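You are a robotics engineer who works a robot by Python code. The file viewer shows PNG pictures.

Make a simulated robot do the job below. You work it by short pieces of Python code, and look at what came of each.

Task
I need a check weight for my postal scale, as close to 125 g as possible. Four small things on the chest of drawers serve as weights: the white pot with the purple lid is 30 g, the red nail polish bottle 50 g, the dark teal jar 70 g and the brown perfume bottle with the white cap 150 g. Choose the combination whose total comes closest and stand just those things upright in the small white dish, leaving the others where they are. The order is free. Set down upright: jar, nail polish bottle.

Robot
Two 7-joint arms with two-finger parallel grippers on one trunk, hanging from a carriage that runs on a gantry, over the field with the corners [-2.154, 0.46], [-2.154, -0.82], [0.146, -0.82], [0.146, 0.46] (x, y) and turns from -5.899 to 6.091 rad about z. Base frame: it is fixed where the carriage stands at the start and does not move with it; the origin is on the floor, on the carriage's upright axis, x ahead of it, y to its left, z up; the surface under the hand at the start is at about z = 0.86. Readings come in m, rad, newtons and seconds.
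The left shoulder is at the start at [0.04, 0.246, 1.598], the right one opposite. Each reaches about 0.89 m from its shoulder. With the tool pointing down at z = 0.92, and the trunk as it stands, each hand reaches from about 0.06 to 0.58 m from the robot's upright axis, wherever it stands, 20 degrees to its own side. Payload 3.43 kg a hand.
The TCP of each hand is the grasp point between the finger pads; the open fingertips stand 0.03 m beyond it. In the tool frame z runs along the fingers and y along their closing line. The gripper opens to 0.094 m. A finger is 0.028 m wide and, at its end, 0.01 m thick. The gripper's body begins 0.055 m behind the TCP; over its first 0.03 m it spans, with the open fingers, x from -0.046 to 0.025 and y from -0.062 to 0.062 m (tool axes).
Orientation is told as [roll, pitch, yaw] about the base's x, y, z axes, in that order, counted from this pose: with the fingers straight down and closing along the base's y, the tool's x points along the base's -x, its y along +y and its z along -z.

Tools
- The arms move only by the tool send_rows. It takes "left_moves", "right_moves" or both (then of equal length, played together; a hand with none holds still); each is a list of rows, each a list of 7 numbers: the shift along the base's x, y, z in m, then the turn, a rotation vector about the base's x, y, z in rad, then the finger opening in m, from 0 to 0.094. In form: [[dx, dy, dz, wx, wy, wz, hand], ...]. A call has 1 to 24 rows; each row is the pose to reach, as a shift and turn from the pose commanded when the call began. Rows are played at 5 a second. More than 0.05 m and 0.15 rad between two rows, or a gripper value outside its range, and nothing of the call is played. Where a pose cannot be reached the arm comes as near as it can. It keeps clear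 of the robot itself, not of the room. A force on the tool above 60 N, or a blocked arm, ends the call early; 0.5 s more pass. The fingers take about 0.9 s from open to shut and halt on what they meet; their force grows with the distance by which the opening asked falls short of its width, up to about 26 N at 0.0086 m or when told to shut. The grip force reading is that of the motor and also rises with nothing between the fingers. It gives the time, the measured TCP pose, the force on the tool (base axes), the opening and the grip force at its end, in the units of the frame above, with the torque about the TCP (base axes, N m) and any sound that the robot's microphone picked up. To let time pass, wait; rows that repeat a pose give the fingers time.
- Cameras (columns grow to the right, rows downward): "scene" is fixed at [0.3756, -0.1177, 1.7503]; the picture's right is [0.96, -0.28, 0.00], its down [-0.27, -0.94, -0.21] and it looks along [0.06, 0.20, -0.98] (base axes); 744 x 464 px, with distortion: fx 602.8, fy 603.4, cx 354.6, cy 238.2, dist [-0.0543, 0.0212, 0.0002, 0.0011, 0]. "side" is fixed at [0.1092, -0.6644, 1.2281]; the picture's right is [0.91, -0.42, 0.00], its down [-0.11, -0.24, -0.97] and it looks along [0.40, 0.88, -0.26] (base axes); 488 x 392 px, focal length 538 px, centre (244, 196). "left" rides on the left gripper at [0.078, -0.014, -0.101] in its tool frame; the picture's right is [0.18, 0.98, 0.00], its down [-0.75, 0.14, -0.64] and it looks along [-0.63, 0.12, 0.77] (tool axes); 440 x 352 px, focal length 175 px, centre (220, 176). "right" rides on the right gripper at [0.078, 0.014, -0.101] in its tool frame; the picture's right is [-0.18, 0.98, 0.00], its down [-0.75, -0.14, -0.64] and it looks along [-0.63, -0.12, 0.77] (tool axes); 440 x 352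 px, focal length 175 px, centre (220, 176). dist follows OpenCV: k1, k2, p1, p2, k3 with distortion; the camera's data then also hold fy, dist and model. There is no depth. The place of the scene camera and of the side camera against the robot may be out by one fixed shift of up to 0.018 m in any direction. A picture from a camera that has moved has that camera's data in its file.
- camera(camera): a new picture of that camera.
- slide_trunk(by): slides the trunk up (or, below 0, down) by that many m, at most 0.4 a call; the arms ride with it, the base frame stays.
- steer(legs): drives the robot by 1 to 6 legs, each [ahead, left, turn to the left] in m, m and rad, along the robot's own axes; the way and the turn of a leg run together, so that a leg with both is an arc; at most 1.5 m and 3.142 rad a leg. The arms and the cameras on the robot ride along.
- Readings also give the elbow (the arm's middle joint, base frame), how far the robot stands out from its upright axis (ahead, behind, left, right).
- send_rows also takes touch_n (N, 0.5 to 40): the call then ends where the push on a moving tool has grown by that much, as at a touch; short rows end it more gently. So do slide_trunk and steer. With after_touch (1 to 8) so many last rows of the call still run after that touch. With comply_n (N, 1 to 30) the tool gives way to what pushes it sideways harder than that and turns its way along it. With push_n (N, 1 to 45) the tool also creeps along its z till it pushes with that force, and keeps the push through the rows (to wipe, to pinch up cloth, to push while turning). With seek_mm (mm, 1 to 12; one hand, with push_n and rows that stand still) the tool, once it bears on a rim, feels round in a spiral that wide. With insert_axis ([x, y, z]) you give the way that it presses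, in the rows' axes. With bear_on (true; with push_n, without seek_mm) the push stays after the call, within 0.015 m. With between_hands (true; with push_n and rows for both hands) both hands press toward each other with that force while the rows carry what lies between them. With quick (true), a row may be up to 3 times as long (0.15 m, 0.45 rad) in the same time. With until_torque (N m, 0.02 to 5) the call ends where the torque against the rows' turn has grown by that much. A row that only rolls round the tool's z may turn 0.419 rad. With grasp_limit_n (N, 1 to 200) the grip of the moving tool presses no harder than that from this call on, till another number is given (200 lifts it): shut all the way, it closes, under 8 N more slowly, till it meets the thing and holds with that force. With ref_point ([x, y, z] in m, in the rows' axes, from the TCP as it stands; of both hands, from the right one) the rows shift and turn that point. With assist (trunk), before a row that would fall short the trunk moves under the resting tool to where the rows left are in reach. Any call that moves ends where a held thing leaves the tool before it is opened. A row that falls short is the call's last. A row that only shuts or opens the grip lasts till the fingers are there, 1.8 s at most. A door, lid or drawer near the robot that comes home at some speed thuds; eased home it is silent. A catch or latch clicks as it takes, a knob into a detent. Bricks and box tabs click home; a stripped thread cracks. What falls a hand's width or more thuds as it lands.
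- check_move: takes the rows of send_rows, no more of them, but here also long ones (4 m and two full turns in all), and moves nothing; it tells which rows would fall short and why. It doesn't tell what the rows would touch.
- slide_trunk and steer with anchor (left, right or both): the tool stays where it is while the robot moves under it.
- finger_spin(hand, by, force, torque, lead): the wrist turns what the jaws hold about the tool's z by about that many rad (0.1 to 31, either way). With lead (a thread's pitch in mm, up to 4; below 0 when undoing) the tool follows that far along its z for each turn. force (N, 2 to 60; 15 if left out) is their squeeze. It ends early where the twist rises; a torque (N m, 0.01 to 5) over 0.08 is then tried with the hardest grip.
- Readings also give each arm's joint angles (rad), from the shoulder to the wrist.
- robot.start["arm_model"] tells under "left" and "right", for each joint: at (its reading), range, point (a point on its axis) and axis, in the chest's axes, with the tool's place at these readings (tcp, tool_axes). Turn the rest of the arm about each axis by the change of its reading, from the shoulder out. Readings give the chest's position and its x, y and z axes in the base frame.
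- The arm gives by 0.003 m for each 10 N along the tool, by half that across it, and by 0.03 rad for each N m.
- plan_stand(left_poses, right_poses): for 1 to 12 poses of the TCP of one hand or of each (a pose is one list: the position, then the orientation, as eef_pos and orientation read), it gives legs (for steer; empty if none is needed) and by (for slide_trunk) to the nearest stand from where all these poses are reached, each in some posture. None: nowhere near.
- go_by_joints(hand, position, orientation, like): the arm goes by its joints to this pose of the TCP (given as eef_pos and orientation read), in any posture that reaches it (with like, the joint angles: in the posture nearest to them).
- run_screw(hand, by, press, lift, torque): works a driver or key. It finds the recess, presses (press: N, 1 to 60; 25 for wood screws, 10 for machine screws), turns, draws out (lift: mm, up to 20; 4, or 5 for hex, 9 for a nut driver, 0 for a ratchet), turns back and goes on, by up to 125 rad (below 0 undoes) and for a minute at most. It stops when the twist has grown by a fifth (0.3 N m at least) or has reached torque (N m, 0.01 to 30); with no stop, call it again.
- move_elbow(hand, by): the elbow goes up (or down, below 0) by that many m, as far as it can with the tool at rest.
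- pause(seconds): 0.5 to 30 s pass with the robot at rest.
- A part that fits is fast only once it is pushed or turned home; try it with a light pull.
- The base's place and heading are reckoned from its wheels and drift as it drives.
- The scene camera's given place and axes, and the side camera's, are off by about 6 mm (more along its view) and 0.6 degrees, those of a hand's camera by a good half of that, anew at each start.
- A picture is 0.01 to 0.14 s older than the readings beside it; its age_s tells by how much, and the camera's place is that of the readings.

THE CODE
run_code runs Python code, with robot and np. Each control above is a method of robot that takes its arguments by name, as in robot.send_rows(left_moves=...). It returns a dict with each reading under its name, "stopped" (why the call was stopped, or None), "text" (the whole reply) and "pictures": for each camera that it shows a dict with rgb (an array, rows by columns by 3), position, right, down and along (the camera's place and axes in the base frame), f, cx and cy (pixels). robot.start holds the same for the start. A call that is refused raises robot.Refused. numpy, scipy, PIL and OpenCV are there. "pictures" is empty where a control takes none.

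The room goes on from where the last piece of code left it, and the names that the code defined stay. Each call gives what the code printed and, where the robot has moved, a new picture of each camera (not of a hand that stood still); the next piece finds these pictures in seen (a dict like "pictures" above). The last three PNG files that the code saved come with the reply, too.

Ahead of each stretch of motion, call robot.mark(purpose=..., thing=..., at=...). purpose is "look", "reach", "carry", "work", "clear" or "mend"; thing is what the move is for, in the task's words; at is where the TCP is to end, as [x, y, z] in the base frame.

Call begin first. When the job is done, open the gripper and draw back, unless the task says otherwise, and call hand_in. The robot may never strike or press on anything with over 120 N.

Request:
begin()

```text
The code runs in /workdir/runs/start0.
time_s: 0.0
left_eef_pos: [0.446, 0.1241, 1.099]
left_orientation: [0.0, 0.0, 0.001]
left_wrist_force: [-1.0, -1.1, -0.5]
left_torque: [0.03, 0.02, -0.01]
left_width: 0.0941
left_finger_force: 0.1
left_joint angles: [0.089, -0.026, -0.291, 1.635, 0.002, -1.728, 0.29]
left_elbow: [0.1011, 0.2285, 1.2642]
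right_eef_pos: [0.4562, -0.2296, 1.1099]
right_orientation: [-0.001, 0.0, 0.0]
right_wrist_force: [1.0, -0.7, 0.2]
right_torque: [-0.01, -0.01, -0.01]
right_width: 0.0942
right_finger_force: 0.0
right_joint angles: [0.072, 0.002, -0.052, 1.684, 0.028, -1.756, 0.024]
right_elbow: [0.0967, -0.2456, 1.2594]
trunk travel left (down, up): [-0.751, 0.03]
robot x, y, heading: [-0.0009, 0.0017, -0.002]
stands out: [0.502, 0.094, 0.305, 0.304]
chest position: [0.0008, -0.0001, 1.5968]
chest axes: [[1.0, 0.0, 0.0], [0.0, 1.0, 0.0], [0.0, 0.0, 1.0]]
at 0 s; pictures: scene, right, left, side
```

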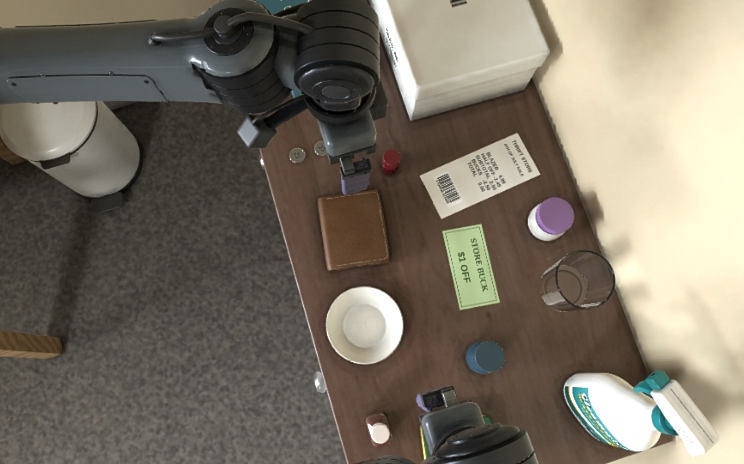

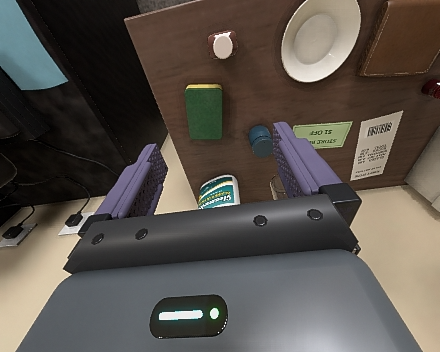

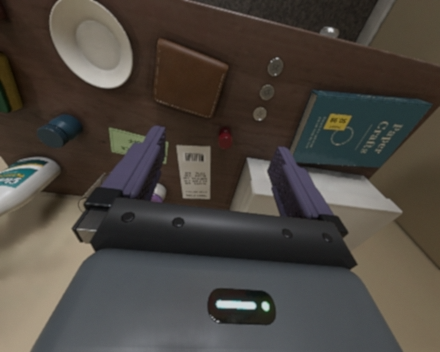

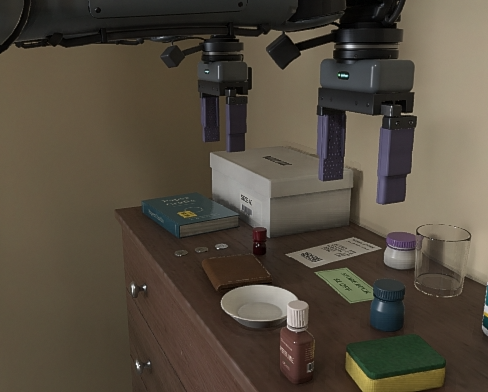

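```python
from PIL import Image
import cv2
P=robot.start['pictures']
for k,v in P.items():
    print(k,{a:(b if a!='rgb' else b.shape) for a,b in v.items()})
print([k for k in robot.start])
def crop(p,box,s,name):
    im=Image.fromarray(p['rgb']).crop(box)
    im=im.resize((im.width*s,im.height*s),Image.BICUBIC); im.save(name)
crop(P['scene'],(300,120,560,400),4,'a.png')
crop(P['side'],(200,200,460,392),5,'b.png')
crop(P['right'],(190,0,440,170),5,'c.png')
```

```text
scene {'position': array([ 0.3756, -0.1177,  1.7503]), 'right': array([ 0.9611, -0.2763,  0.    ]), 'down': array([-0.27  , -0.9391, -0.2125]), 'along': array([ 0.0587,  0.2042, -0.9772]), 'f': 602.8, 'cx': 354.6, 'cy': 238.2, 'fy': 603.4, 'dist': array([-0.0543,  0.0212,  0.0002,  0.0011,  0.    ]), 'model': 'radial', 'age_s': 0.052, 'rgb': (464, 744, 3)}
right {'position': array([ 0.3782, -0.2136,  1.2094]), 'right': array([ 1.832e-01,  9.831e-01, -3.000e-04]), 'down': array([ 0.7539, -0.1403,  0.6418]), 'along': array([ 0.6309, -0.1178, -0.7668]), 'f': 175.3, 'cx': 220.0, 'cy': 176.0, 'age_s': 0.026, 'rgb': (352, 440, 3)}
left {'position': array([0.3698, 0.1092, 1.2009]), 'right': array([-1.842e-01,  9.829e-01,  8.000e-04]), 'down': array([0.754 , 0.1409, 0.6416]), 'along': array([ 0.6305,  0.1188, -0.767 ]), 'f': 175.3, 'cx': 220.0, 'cy': 176.0, 'age_s': 0.046, 'rgb': (352, 440, 3)}
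side {'position': array([ 0.1092, -0.6644,  1.2281]), 'right': array([ 0.9088, -0.4172,  0.    ]), 'down': array([-0.1093, -0.2381, -0.9651]), 'along': array([ 0.4026,  0.8771, -0.262 ]), 'f': 538.5, 'cx': 244.0, 'cy': 196.0, 'age_s': 0.099, 'rgb': (392, 488, 3)}
['stopped', 'text', 'time_s', 'left_eef_pos', 'left_orientation', 'left_wrist_force', 'left_torque', 'left_width', 'left_finger_force', 'left_joint angles', 'left_elbow', 'right_eef_pos', 'right_orientation', 'right_wrist_force', 'right_torque', 'right_width', 'right_finger_force', 'right_joint angles', 'right_elbow', 'trunk travel left (down, up)', 'robot x, y, heading', 'stands out', 'chest position', 'chest axes', 'pictures', 'arm_model']
at 0 s; pictures: a.png, b.png, c.png
```

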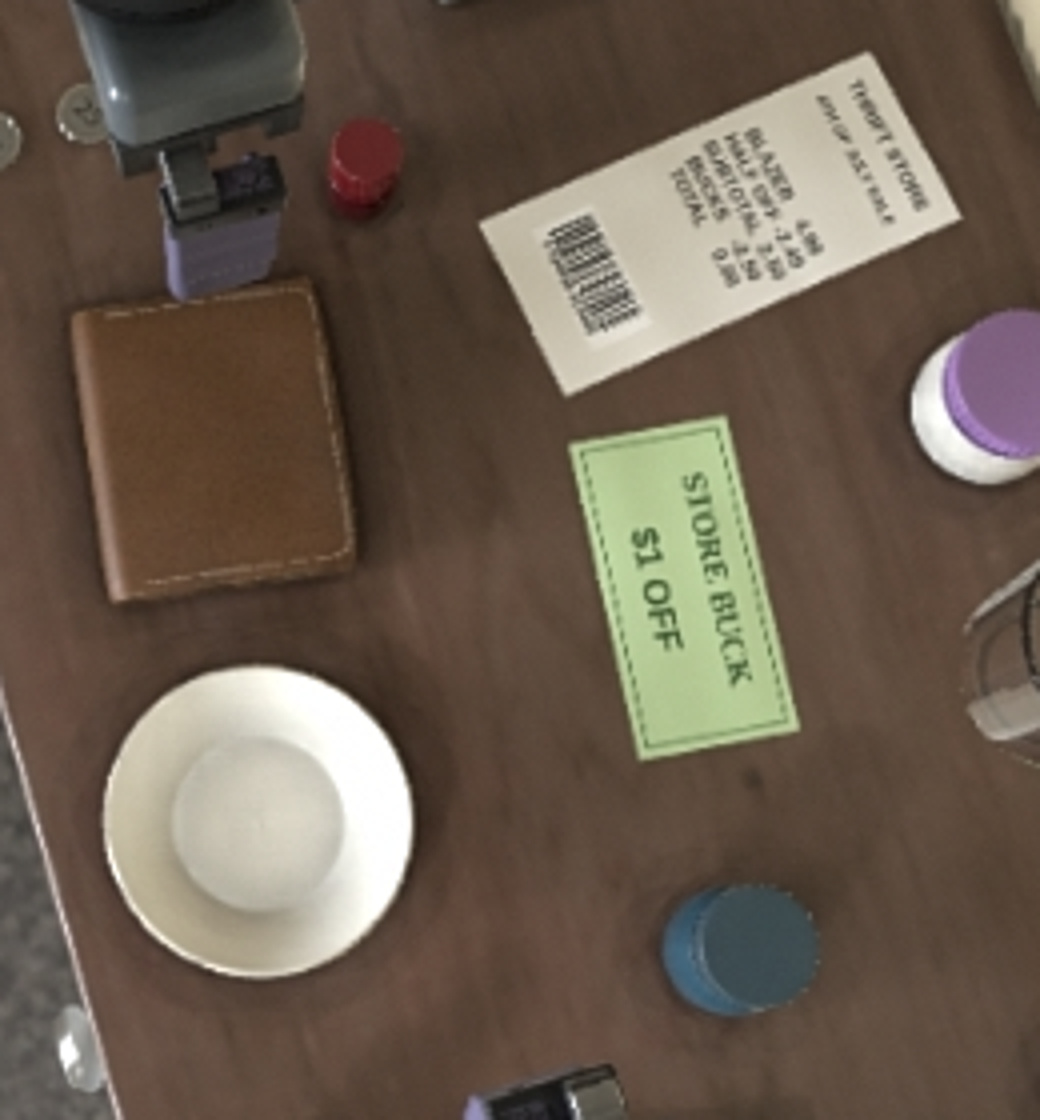

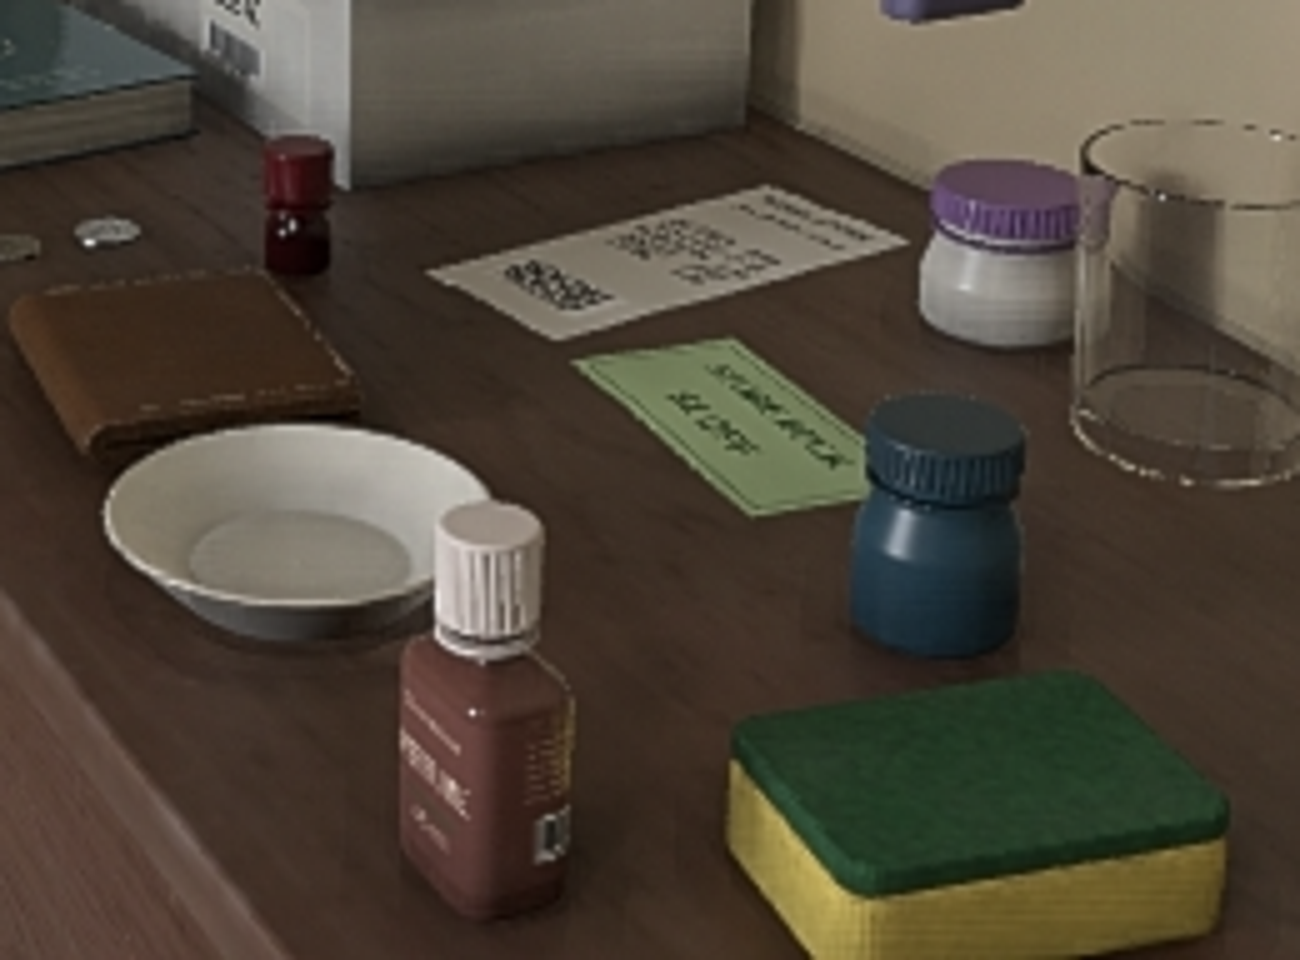

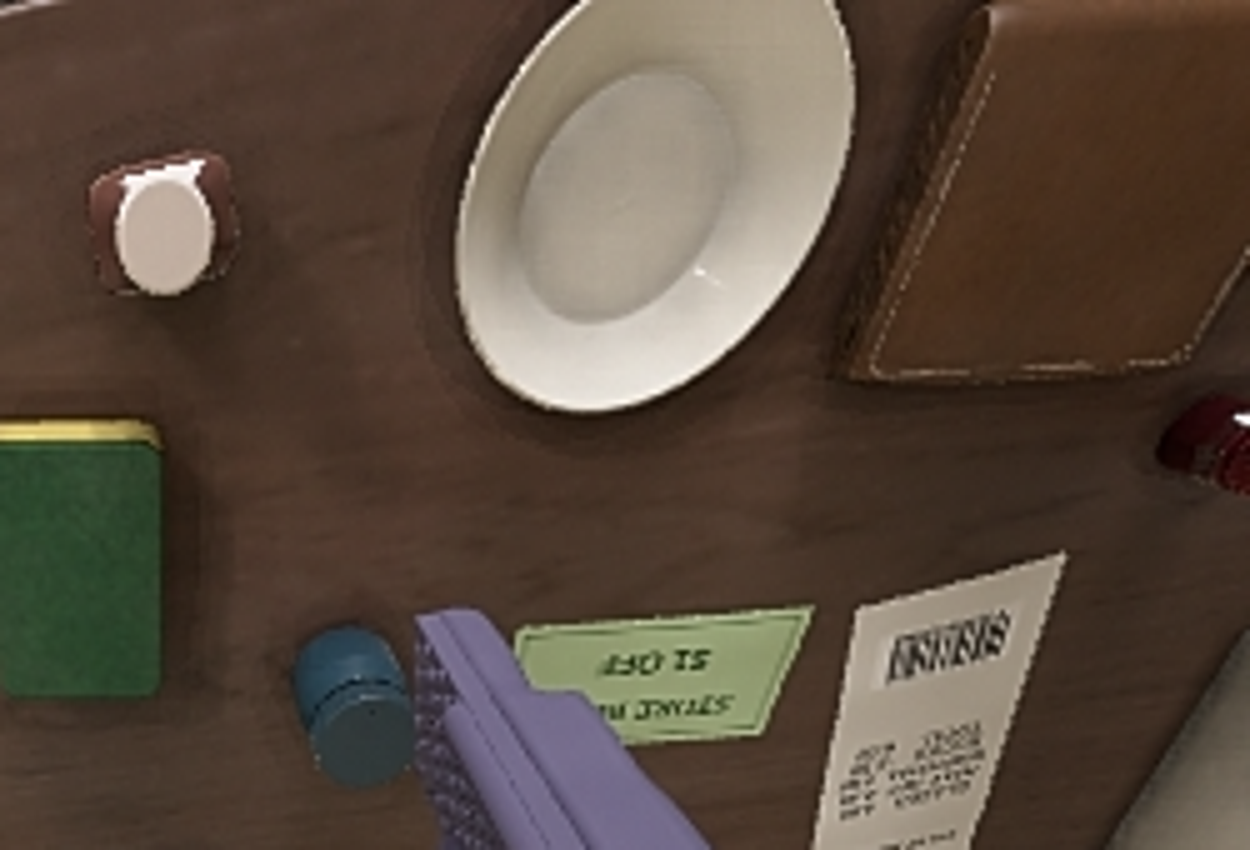

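```python
def ray(p,u,v):
    fy=p.get('fy',p['f'])
    if 'dist' in p:
        K=np.array([[p['f'],0,p['cx']],[0,fy,p['cy']],[0,0,1]])
        x,y=cv2.undistortPoints(np.array([[[u,v]]],float),K,np.array(p['dist']))[0,0]
    else:
        x,y=(u-p['cx'])/p['f'],(v-p['cy'])/fy
    d=np.array(p['along'])+x*np.array(p['right'])+y*np.array(p['down'])
    return np.array(p['position']),d/np.linalg.norm(d)
def onz(p,u,v,z):
    o,d=ray(p,u,v); return o+d*(z-o[2])/d[2]
def proj(p,X):
    X=np.atleast_2d(X)-p['position']
    c=np.stack([X@p['right'],X@p['down'],X@p['along']],1)
    x=c[:,0]/c[:,2];y=c[:,1]/c[:,2]
    if 'dist' in p:
        k1,k2,p1,p2,k3=p['dist'];r2=x*x+y*y
        s=1+k1*r2+k2*r2*r2+k3*r2**3
        x,y=x*s+2*p1*x*y+p2*(r2+2*x*x),y*s+p1*(r2+2*y*y)+2*p2*x*y
    return np.stack([x*p['f']+p['cx'],y*p.get('fy',p['f'])+p['cy']],1)
def tri(rs):
    A=np.zeros((3,3));b=np.zeros(3)
    for o,d in rs:
        M=np.eye(3)-np.outer(d,d);A+=M;b+=M@o
    X=np.linalg.solve(A,b)
    return X,[np.linalg.norm(np.cross(X-o,d)) for o,d in rs]
crop(P['left'],(30,0,300,210),5,'a.png')
crop(P['right'],(270,0,440,190),6,'b.png')
```

```text
at 0 s; pictures: a.png, b.png
```

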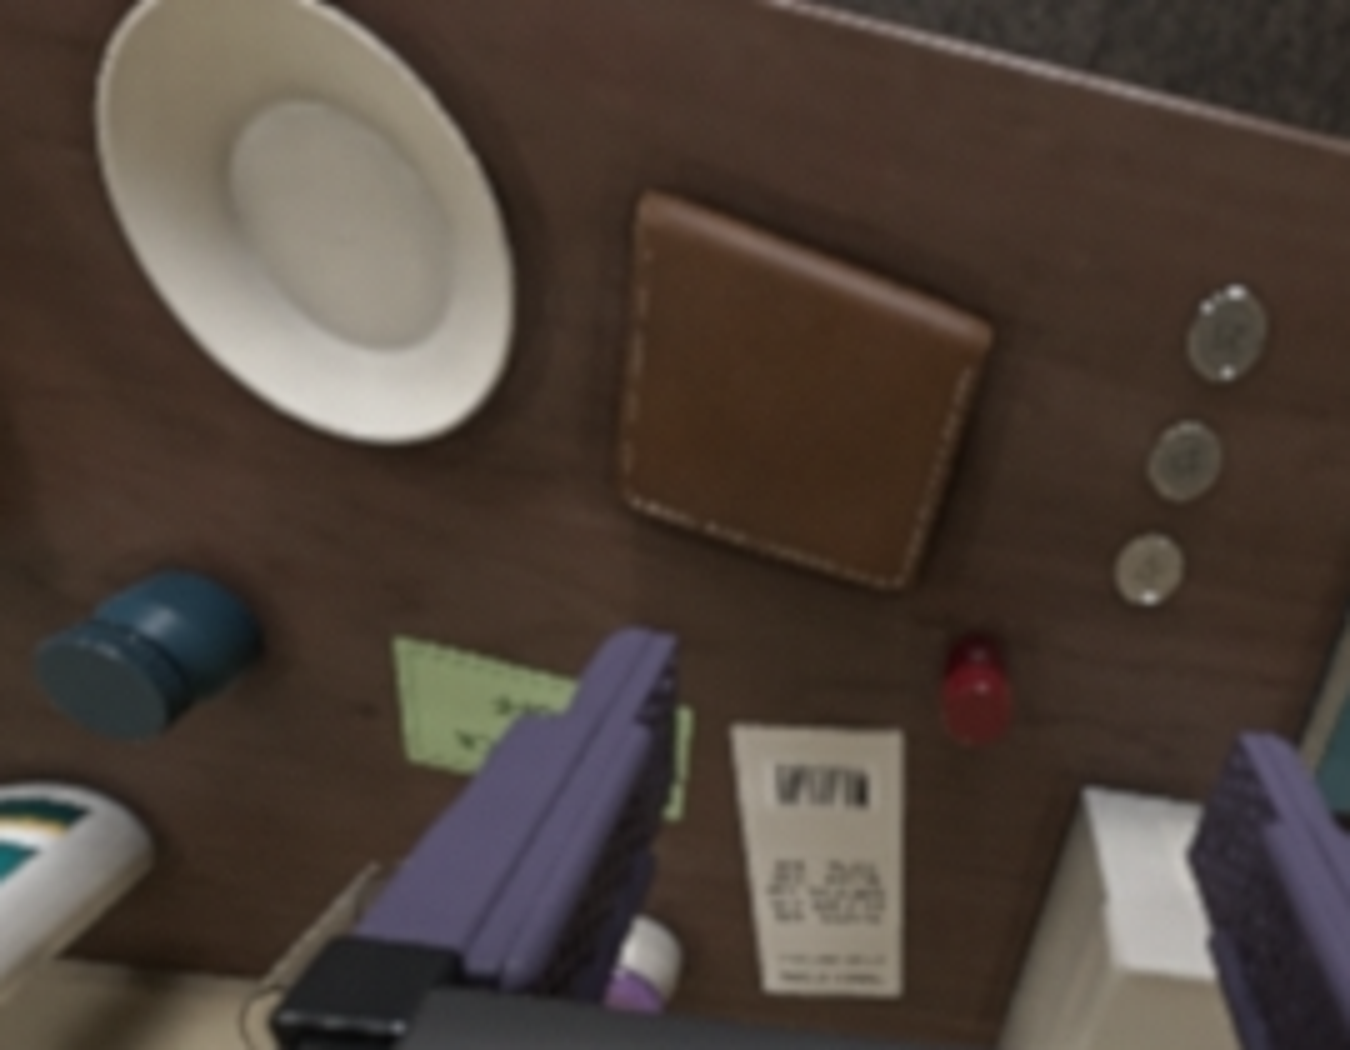

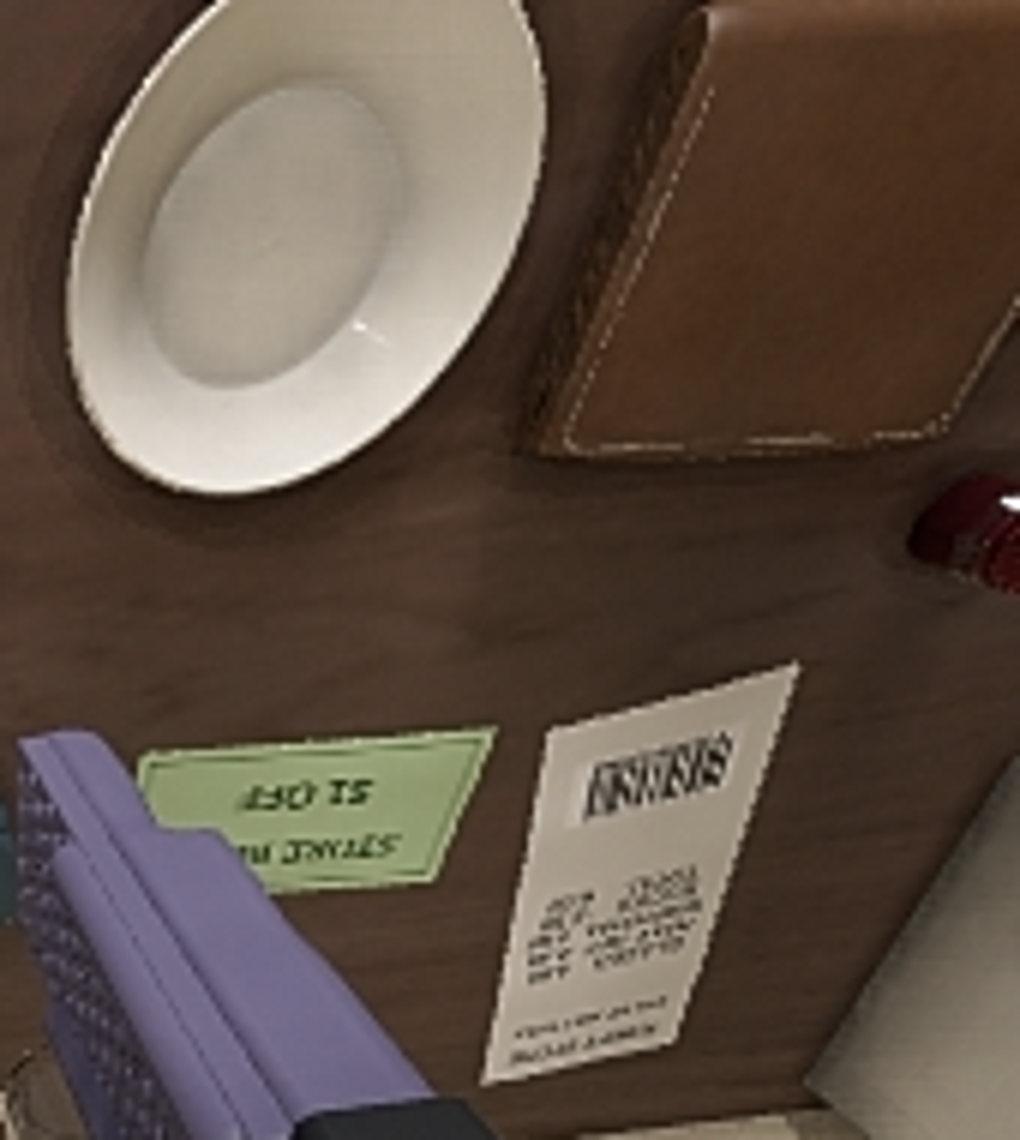

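```python
from scipy.optimize import least_squares
from scipy.spatial.transform import Rotation as Rot
def S(x,y):return ('scene',300+x/4,120+y/4)
def D(x,y):return ('side',200+x/5,200+y/5)
def L(x,y):return ('left',30+x/5,y/5)
def R6(x,y):return ('right',270+x/6,y/6)
def R5(x,y):return ('right',190+x/5,y/5)
F={'R1':[S(480,222),D(426,272),L(903,731),R6(800,661)],
'R2':[S(567,396),D(556,340),L(731,726),R6(548,729)],
'R3':[S(962,216),D(910,241),L(765,993),R6(481,1086)],
'R4':[S(868,52),D(768,184),L(900,996),R6(675,1043)],
'C1':[S(569,445),D(571,360),L(693,709),R6(498,727)],
'C2':[S(639,760),D(752,517),L(394,637),R6(142,754)],
'C3':[S(800,731),L(410,761)],
'C4':[S(726,416),D(732,338),L(680,820),R6(437,881)],
'jar':[S(761,945),D(946,423),L(103,683),R5(365,742)],
'pol':[S(367,150),D(299,148),L(977,714)],
'dish':[S(260,823),L(345,238),R6(270,243)],
'perf':[D(490,524),R5(165,237),('scene',380,434)],
'coin':[S(88,113),D(107,231),L(1150,569)],
}
for k,o in F.items():
    X,e=tri([ray(P[c],u,v) for c,u,v in o]);print(k,X.round(4),np.round(e,4))
    if len(o)==4:
        X,e=tri([ray(P[c],u,v) for c,u,v in o if c in('left','right')]);print('   hands',X.round(4),np.round(e,4))
cams=['scene','side','left','right']
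def adj(p,w):
    q=dict(p);Rm=Rot.from_rotvec(w[3:]).as_matrix()
    q['position']=p['position']+w[:3]
    for a in('right','down','along'):q[a]=Rm@p[a]
    return q
names=list(F)
X0=np.array([tri([ray(P[c],u,v) for c,u,v in F[k]])[0] for k in names])
def res(x):
    W=x[:24].reshape(4,6);X=x[25:].reshape(-1,3);z=x[24]
    Q={c:adj(P[c],W[i]) for i,c in enumerate(cams)}
    r=[]
    for j,k in enumerate(names):
        for c,u,v in F[k]:
            r+=list((proj(Q[c],X[j])[0]-[u,v])/(0.4 if k[0] in 'RC' else 0.7))
        if k[0] in 'RC': r.append((X[j,2]-z)/0.0003)
    for i,c in enumerate(cams):
        r+=list(W[i,:3]/(0.011 if i<2 else 0.002))+list(W[i,3:]/(0.008 if i<2 else 0.004))
    return np.array(r)
sol=least_squares(res,np.r_[np.zeros(24),0.86,X0.ravel()],x_scale=0.01)
W=sol.x[:24].reshape(4,6);print(W.round(4),sol.x[24],sol.cost)
for k,X in zip(names,sol.x[25:].reshape(-1,3)):print(k,X.round(4))
Q={c:adj(P[c],W[i]) for i,c in enumerate(cams)}
```

```text
R1 [0.5578 0.1257 0.8701] [0.0093 0.0053 0.0047 0.0123]
   hands [0.5698 0.1257 0.8552] [0.0018 0.0018]
R2 [0.5677 0.0521 0.8708] [0.008  0.0054 0.0053 0.0121]
   hands [0.5799 0.0499 0.8563] [0.0025 0.0025]
R3 [0.7336 0.0755 0.8723] [0.009  0.0048 0.0028 0.0132]
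   hands [0.752  0.0738 0.8571] [0.0019 0.0019]
R4 [0.7224 0.1486 0.8722] [0.0096 0.0048 0.003  0.0132]
   hands [0.7412 0.15   0.8564] [0.0018 0.0018]
C1 [0.5631 0.0351 0.8707] [0.0074 0.0056 0.0051 0.0122]
   hands [0.5758 0.0331 0.8552] [0.0019 0.0019]
C2 [ 0.5514 -0.0829  0.8707] [0.0064 0.0052 0.0065 0.011 ]
   hands [ 0.5633 -0.0885  0.8563] [0.0024 0.0024]
C3 [ 0.6075 -0.0833  0.879 ] [0.0042 0.0042]
C4 [0.6225 0.0293 0.8712] [0.0069 0.0048 0.0049 0.0115]
   hands [0.6367 0.0273 0.8568] [0.0022 0.0022]
jar [ 0.5582 -0.1549  0.9274] [0.0038 0.0059 0.006  0.0114]
   hands [ 0.5707 -0.1636  0.9119] [0.0013 0.0013]
pol [0.5145 0.1508 0.9224] [0.0063 0.0032 0.0066]
dish [ 0.4167 -0.0674  0.8685] [0.0107 0.0082 0.0048]
perf [ 0.3876 -0.2074  0.9616] [0.0039 0.009  0.0052]
coin [0.448  0.2004 0.8899] [0.0309 0.0142 0.0212]
[[ 0.0082 -0.0098 -0.016   0.006  -0.01   -0.0196]
 [-0.005  -0.0359  0.0121 -0.005   0.0135 -0.0048]
 [-0.0034 -0.0012  0.0007 -0.0011 -0.001   0.0056]
 [ 0.0033  0.0027 -0.0006  0.0005 -0.0004 -0.0047]] 0.8571860827611344 318.16858615462354
R1 [0.5716 0.1253 0.8571]
R2 [0.5816 0.0502 0.8572]
R3 [0.7531 0.0732 0.8572]
R4 [0.7417 0.148  0.8572]
C1 [0.5765 0.0325 0.8572]
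C2 [ 0.5638 -0.0881  0.8571]
C3 [ 0.6245 -0.0945  0.8572]
C4 [0.6378 0.0261 0.8572]
jar [ 0.5707 -0.162   0.9163]
pol [0.5304 0.1498 0.9051]
dish [ 0.423  -0.0696  0.8697]
perf [ 0.3986 -0.2095  0.9469]
coin [0.4587 0.2026 0.8718]
at 0 s; pictures: none, as the robot has not moved
```

```python
F.pop('coin');names=list(F)
X0=np.array([tri([ray(P[c],u,v) for c,u,v in F[k]])[0] for k in names])
sol=least_squares(res,np.r_[np.zeros(24),0.86,X0.ravel()],x_scale=0.01)
W=sol.x[:24].reshape(4,6);print(W.round(4),sol.x[24],sol.cost)
Q={c:adj(P[c],W[i]) for i,c in enumerate(cams)}
XX=dict(zip(names,sol.x[25:].reshape(-1,3)))
for k,X in XX.items():print(k,X.round(4),[ (proj(Q[c],X)[0]-[u,v]).round(1).tolist() for c,u,v in F[k]])
def fitcirc(obs,x0,QQ=None):
    QQ=QQ or Q
    def r(x):
        return np.array([np.linalg.norm(onz(QQ[c],u,v,x[2])[:2]-x[:2])-x[3] for c,u,v in obs])
    s=least_squares(r,x0,x_scale=0.01);return s.x.round(4),np.abs(s.fun).max().round(4)
rim=[S(104,820),S(414,820),S(259,664),S(259,978),D(104,513),D(305,423),D(310,609),L(97,110),L(515,300),L(385,445),L(200,317),R6(67,310),R6(547,115),R6(228,494),R6(440,425)]
print('rim',fitcirc(rim,[.42,-.07,.88,.06]))
flo=[S(173,824),S(345,824),S(259,737),S(259,912),D(188,560),D(300,510),D(411,560),L(230,175),L(300,100),L(452,275),L(388,351),R6(143,280),R6(315,84),R6(404,180),R6(228,388)]
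print('floor',fitcirc(flo,[.42,-.07,.86,.03]))
jt=[S(703,945),S(820,945),S(761,885),S(761,1005),D(866,425),D(1026,425),D(946,393),D(946,455),L(37,665),L(130,740),L(168,700),R5(315,740),R5(365,788)]
print('jar top',fitcirc(jt,[.57,-.16,.915,.02]))
pt=[S(331,152),S(404,152),S(367,117),D(265,150),D(333,150),D(299,135),L(943,712),L(1011,712),L(977,747)]
print('pol top',fitcirc(pt,[.53,.15,.905,.012]))
```

```text
[[ 0.0073 -0.0059 -0.0082 -0.0019 -0.0068 -0.0096]
 [ 0.0049 -0.0185 -0.0041 -0.0035  0.0033 -0.001 ]
 [-0.0019 -0.0003  0.0008 -0.0007  0.0046 -0.0019]
 [ 0.0015  0.0011 -0.0004  0.0012 -0.0003  0.0012]] 0.8580547075898459 19.439546397792682
R1 [0.568  0.1246 0.8579] [[-0.1, 0.3], [-0.2, -0.1], [-0.2, 0.4], [0.2, 0.2]]
R2 [0.5782 0.0497 0.858 ] [[-0.3, 0.2], [0.1, -0.1], [0.2, 0.1], [0.1, 0.3]]
R3 [0.7486 0.074  0.8581] [[0.2, 0.3], [0.1, 0.0], [0.5, -0.1], [0.2, -0.2]]
R4 [0.737  0.1485 0.8581] [[0.3, -0.1], [-0.1, 0.2], [-0.1, -0.2], [0.0, -0.3]]
C1 [0.5732 0.0321 0.8581] [[-0.2, -0.2], [0.1, 0.2], [-0.3, 0.2], [0.0, -0.1]]
C2 [ 0.5609 -0.0883  0.8581] [[0.0, 0.1], [0.0, -0.2], [0.3, -0.1], [-0.2, -0.1]]
C3 [ 0.6218 -0.0948  0.8581] [[0.2, -0.3], [-0.2, -0.5]]
C4 [0.6341 0.0261 0.8581] [[-0.2, -0.4], [0.0, -0.2], [-0.1, -0.2], [-0.5, -0.0]]
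jar [ 0.5677 -0.1617  0.9168] [[-0.7, 0.4], [0.2, 0.5], [-0.2, 1.1], [0.6, 0.0]]
pol [0.5278 0.1497 0.9038] [[0.3, 0.2], [-0.4, -0.0], [0.2, 0.0]]
dish [ 0.4205 -0.0703  0.8672] [[-0.1, -0.4], [-0.0, -0.7], [-0.1, 0.8]]
perf [ 0.3966 -0.2118  0.9473] [[-0.1, -0.0], [-0.1, -0.3], [0.5, -0.1]]
rim (array([ 0.421 , -0.0688,  0.8812,  0.0557]), np.float64(0.0082))
floor (array([ 0.4202, -0.0706,  0.8663,  0.0312]), np.float64(0.0014))
jar top (array([ 0.5685, -0.1611,  0.9168,  0.0205]), np.float64(0.0016))
pol top (array([0.528 , 0.1494, 0.9044, 0.0132]), np.float64(0.0008))
at 0 s; pictures: none, as the robot has not moved
```

```python
from PIL import ImageDraw
def over(p,box,s,circs,gain=1.0):
    a=np.clip(255*(p['rgb']/255.)**(1/gain),0,255).astype(np.uint8)
    im=Image.fromarray(a).crop(box);im=im.resize((im.width*s,im.height*s),Image.LANCZOS)
    d=ImageDraw.Draw(im)
    for (x,y,z,r) in circs:
        t=np.linspace(0,2*np.pi,48,endpoint=False)
        uv=(proj(p,np.stack([x+r*np.cos(t),y+r*np.sin(t),z+0*t],1))-box[:2])*s
        for u,v in uv:d.ellipse([u-1.2,v-1.2,u+1.2,v+1.2],fill=(0,255,0))
    return im
def hcat(ims,name):
    o=Image.new('RGB',(sum(i.width for i in ims),max(i.height for i in ims)));x=0
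    for i in ims:o.paste(i,(x,0));x+=i.width
    o.save(name)
rim2=[o for o in rim if o!=D(310,609)]
for i in range(len(rim)):
    print(i,fitcirc(rim[:i]+rim[i+1:],[.42,-.07,.88,.06]))
C=[(0.421,-0.0688,0.8812,0.0557),(0.4202,-0.0706,0.8663,0.0312),(0.5685,-0.1611,0.9168,0.0205),(0.5685,-0.1611,0.858,0.022),(0.528,0.1494,0.9044,0.0132),(0.528,0.1494,0.858,0.0125)]
hcat([over(Q['side'],(360,270,415,340),12,C,1.8),over(Q['side'],(240,215,280,265),16,C,1.8)],'a.png')
over(Q['side'],(215,275,305,335),14,C,1.5).save('b.png')
hcat([over(Q['scene'],(320,280,410,370),8,C),over(Q['right'],(275,0,365,90),8,C)],'c.png')
```

```text
0 (array([ 0.4209, -0.0688,  0.8812,  0.0558]), np.float64(0.0082))
1 (array([ 0.4212, -0.0689,  0.8812,  0.0558]), np.float64(0.008))
2 (array([ 0.4211, -0.0685,  0.8811,  0.0559]), np.float64(0.0078))
3 (array([ 0.4211, -0.0686,  0.8812,  0.0556]), np.float64(0.0081))
4 (array([ 0.4208, -0.0688,  0.8812,  0.0558]), np.float64(0.0082))
5 (array([ 0.421 , -0.0688,  0.8811,  0.0557]), np.float64(0.0083))
6 (array([ 0.421 , -0.0687,  0.8819,  0.0554]), np.float64(0.0081))
7 (array([ 0.4213, -0.0684,  0.8809,  0.0556]), np.float64(0.008))
8 (array([ 0.4211, -0.0683,  0.8808,  0.056 ]), np.float64(0.0077))
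9 (array([ 0.421 , -0.0688,  0.8812,  0.0557]), np.float64(0.0082))
10 (array([ 0.4213, -0.0696,  0.8818,  0.056 ]), np.float64(0.008))
11 (array([ 0.421 , -0.0688,  0.8812,  0.0557]), np.float64(0.0082))
12 (array([ 0.4209, -0.0687,  0.8813,  0.0558]), np.float64(0.008))
13 (array([ 0.4213, -0.0688,  0.8812,  0.0558]), np.float64(0.0079))
14 (array([ 0.42  , -0.0696,  0.8813,  0.0552]), np.float64(0.0041))
at 0 s; pictures: a.png, b.png, c.png
```

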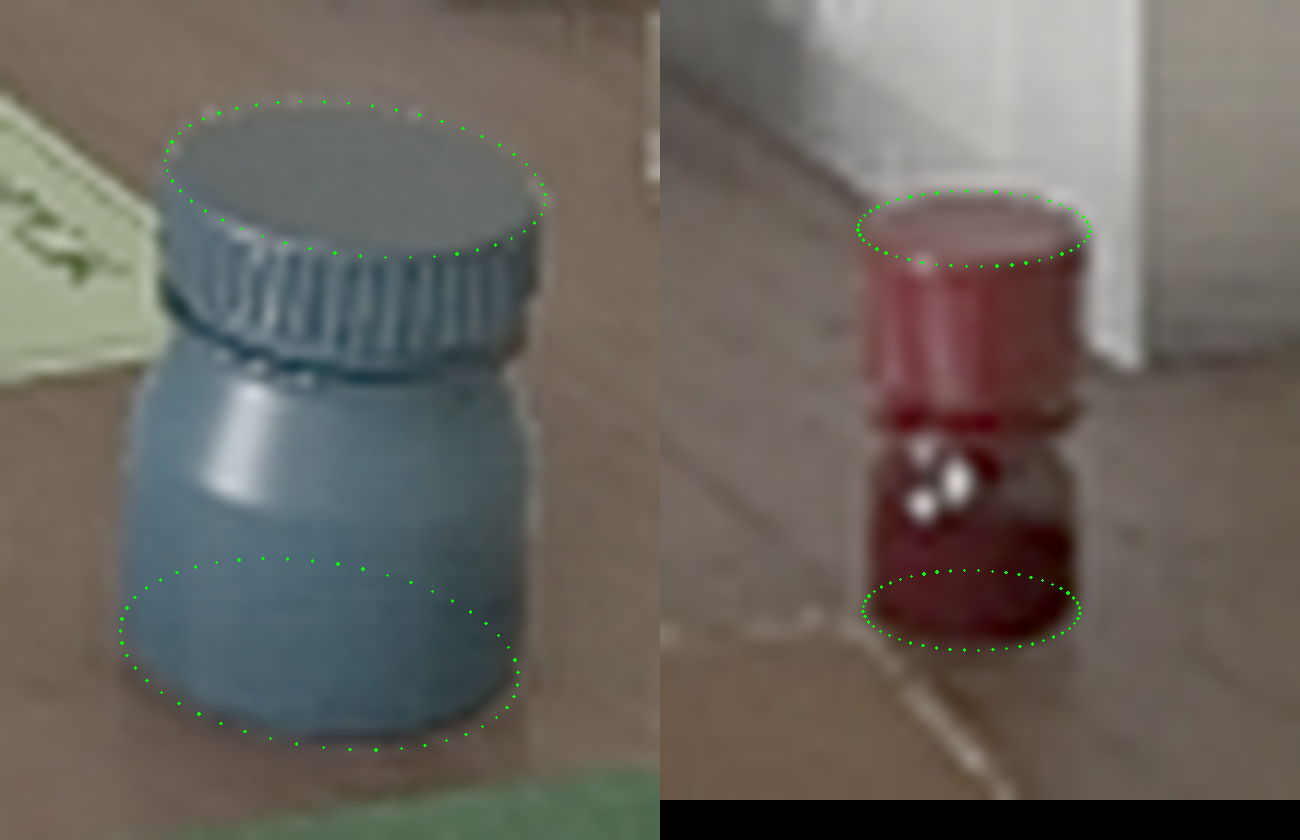

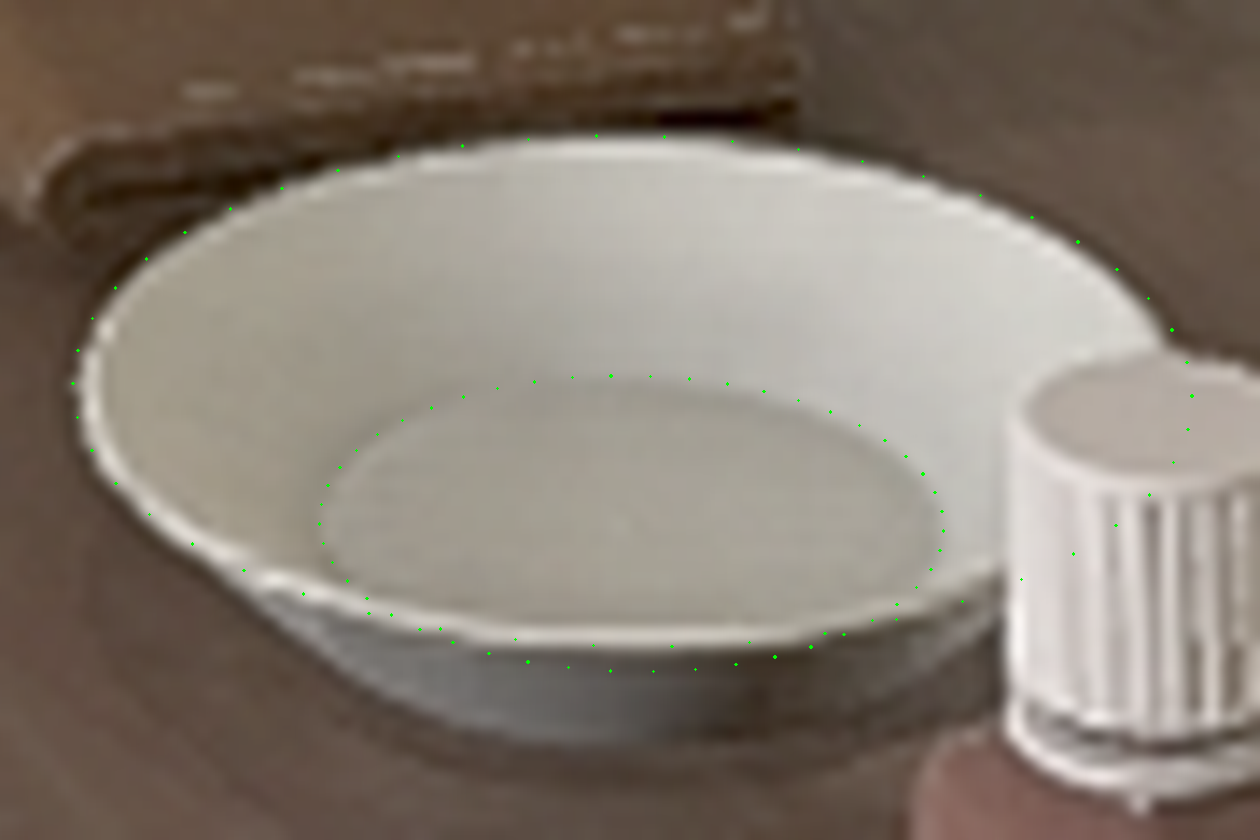

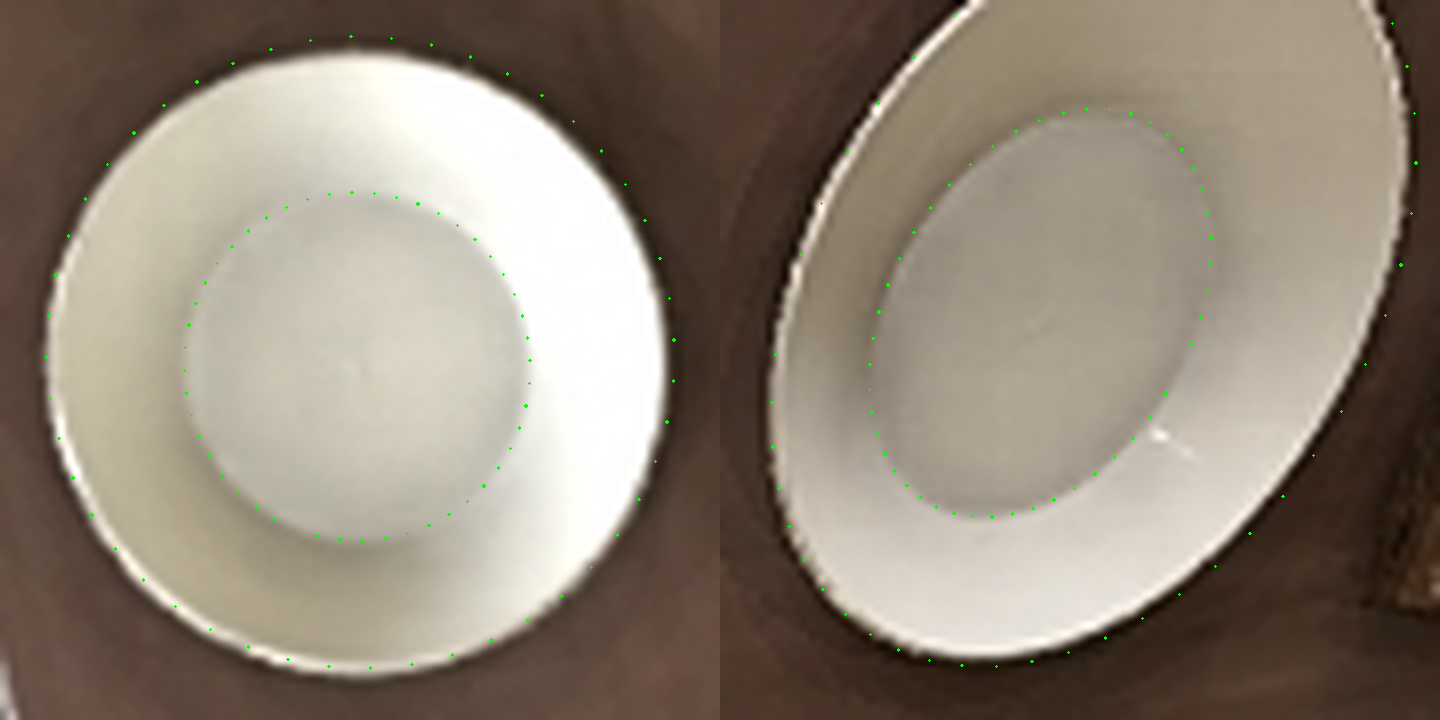

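```python
print('box bottom near',tri([ray(Q['side'],269.8,237.6),ray(Q['scene'],411,121),ray(Q['left'],30+1085/5,790/5)]))
print('box bottom far',onz(Q['scene'],525,90,0.858),onz(Q['side'],349.5,225,0.858))
print('box top near',tri([ray(Q['side'],269,197),ray(Q['scene'],419,88)]))
print('box top far',tri([ray(Q['side'],353,170),ray(Q['scene'],550,52)]))
print('glass',onz(Q['side'],440,285,0.858), tri([ray(Q['side'],443,233),ray(Q['scene'],585,279)]))
print('spray', onz(Q['scene'],565,390,0.90),onz(Q['scene'],655,380,1.08))
print('dish outer base',onz(Q['side'],215+620/14,275+745/14,0.858))
crop(P['side'],(190,130,380,260),6,'a.png')
crop(P['scene'],(360,0,744,464),3,'b.png')
r=robot.check_move(right_moves=[[0.112,0.069,-0.12,0,0,0,0.07],[0.112,0.069,-0.203,0,0,0,0.07]],left_moves=[[0.082,0.025,-0.12,0,0,0,0.05],[0.082,0.025,-0.19,0,0,0,0.05]])
print(r['text'])
```

```text
box bottom near (array([0.58222378, 0.21350612, 0.85893734]), [np.float64(0.00030258391252526774), np.float64(0.00038028258499160536), np.float64(0.0004338861843939373)])
box bottom far [0.77429792 0.21391294 0.858     ] [0.77426533 0.21436449 0.858     ]
box top near (array([0.58998159, 0.23004789, 0.93779468]), [np.float64(0.0014755289752698267), np.float64(0.001475528975269776)])
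box top far (array([0.7751733 , 0.21302153, 0.97839805]), [np.float64(0.0003842181025140869), np.float64(0.0003842181025142406)])
glass [ 0.72784987 -0.09571628  0.858     ] (array([ 0.71733767, -0.10104127,  0.94896227]), [np.float64(6.695934805938803e-06), np.float64(6.695934806020234e-06)])
spray [ 0.65631392 -0.23528156  0.9       ] [ 0.69636814 -0.23062828  1.08      ]
dish outer base [ 0.40571053 -0.09741833  0.858     ]
right hand would fall short: row 2 (row 2: the arm is stretched; short by 0.047 m and 0.0 rad; the last pose is in reach with the trunk moved by -0.15 m; with assist the robot looks for a place from which the rows are in reach)
at 0 s; pictures: scene, side, a.png, b.png
```

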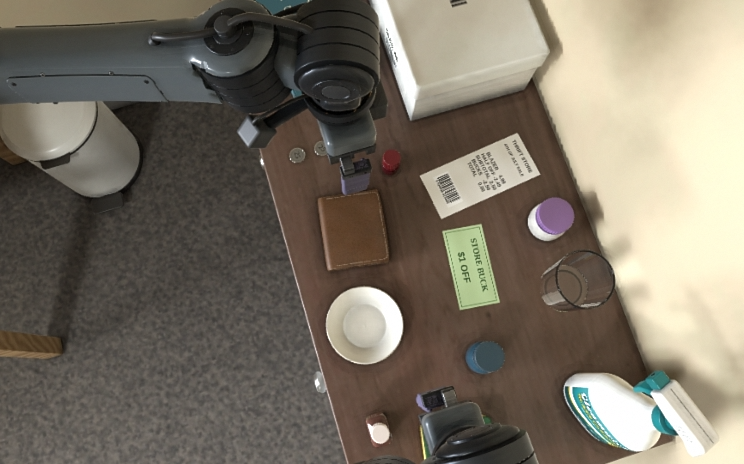

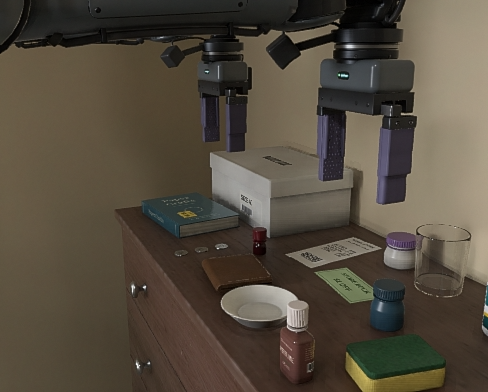

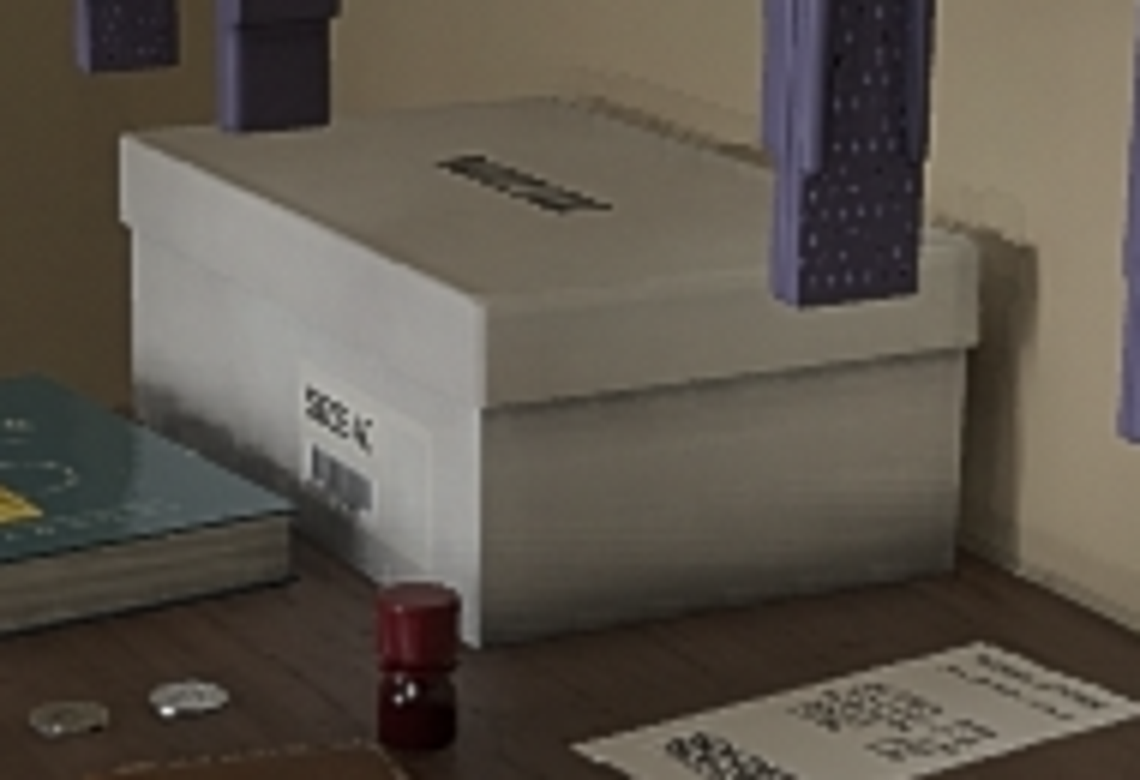

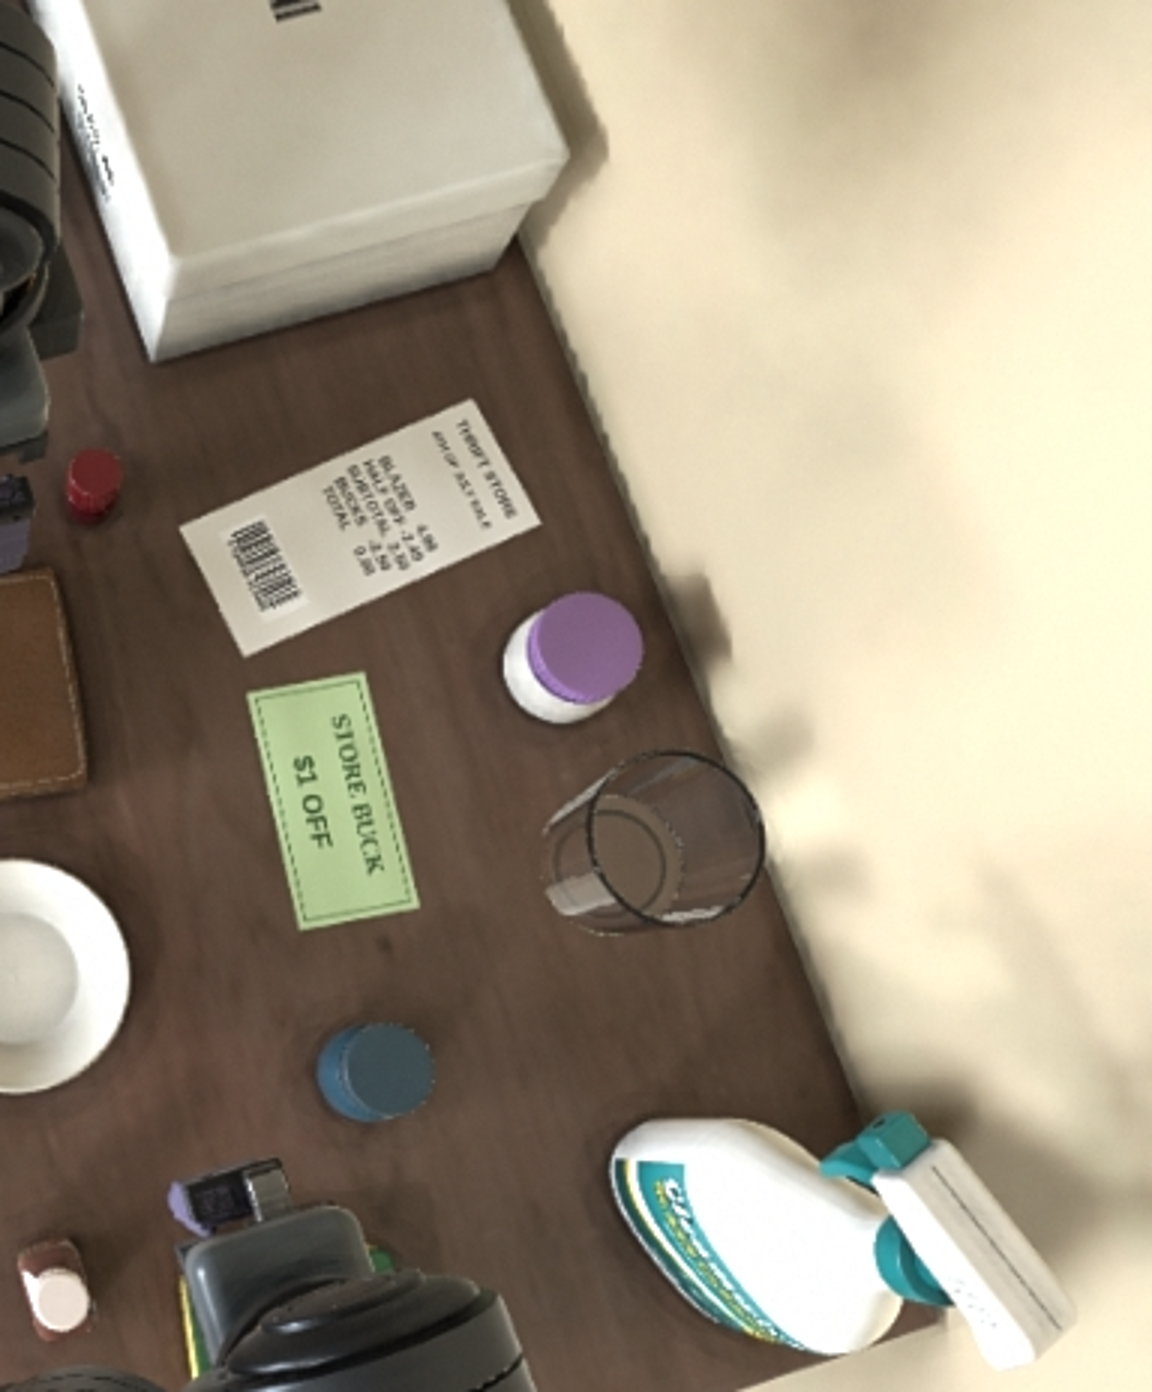

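```python
last=robot.start
def show(r,h):
    print('stopped',r['stopped'],'t',r['time_s'])
    for k in('eef_pos','orientation','wrist_force','torque','width','finger_force'):print(' ',h,k,r[h+'_'+k])
def path(p0,pts,yaw,w0,w1,n,wspan=(0,1)):
    # smooth rows through waypoints (absolute), eased at both ends
    from scipy.interpolate import PchipInterpolator
    A=np.array([p0]+list(pts),float);s=np.r_[0,np.cumsum(np.linalg.norm(np.diff(A,axis=0),axis=1))];s/=s[-1]
    f=PchipInterpolator(s,A) if len(A)>2 else (lambda t:A[0]+(A[1]-A[0])*t)
    rows=[]
    for i in range(1,n+1):
        t=i/n;e=0.5-0.5*np.cos(np.pi*t);e=0.75*e+0.25*t
        g=np.clip((t-wspan[0])/(wspan[1]-wspan[0]),0,1)
        rows.append([*map(float,f(e)-A[0]),0,0,float(yaw*e),float(w0+(w1-w0)*g)])
    return rows
YAW=-0.48
robot.mark(purpose='reach',thing='dark teal jar',at=[0.568,-0.161,0.908])
r=robot.slide_trunk(by=-0.13);show(r,'right');show(r,'left')
p=np.array(r['right_eef_pos'])
rows=path(p,[[0.568,-0.161,0.965]],YAW,0.094,0.068,7)
print(robot.check_move(right_moves=rows+[[*(np.array([0.568,-0.161,0.906])-p),0,0,YAW,0.068]])['text'])
r=robot.send_rows(right_moves=rows);show(r,'right');last=r
```

```text
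stopped None t 2.1
  right eef_pos [0.4558, -0.2275, 0.98]
  right orientation [-0.001, 0.0, 0.0]
  right wrist_force [0.9, -1.0, 0.1]
  right torque [-0.01, 0.03, -0.01]
  right width 0.0942
  right finger_force 0.1
stopped None t 2.1
  left eef_pos [0.4464, 0.1251, 0.9701]
  left orientation [0.0, 0.0, 0.001]
  left wrist_force [0.1, 0.0, -1.2]
  left torque [0.01, -0.04, 0.02]
  left width 0.0941
  left finger_force 0.1
every row is in reach
stopped None t 4.0
  right eef_pos [0.5694, -0.1623, 0.9656]
  right orientation [0.003, 0.006, -0.479]
  right wrist_force [0.7, -0.5, -0.2]
  right torque [-0.02, -0.03, 0.01]
  right width 0.0681
  right finger_force 0.0
at 4 s; pictures: scene, right, left, side
```

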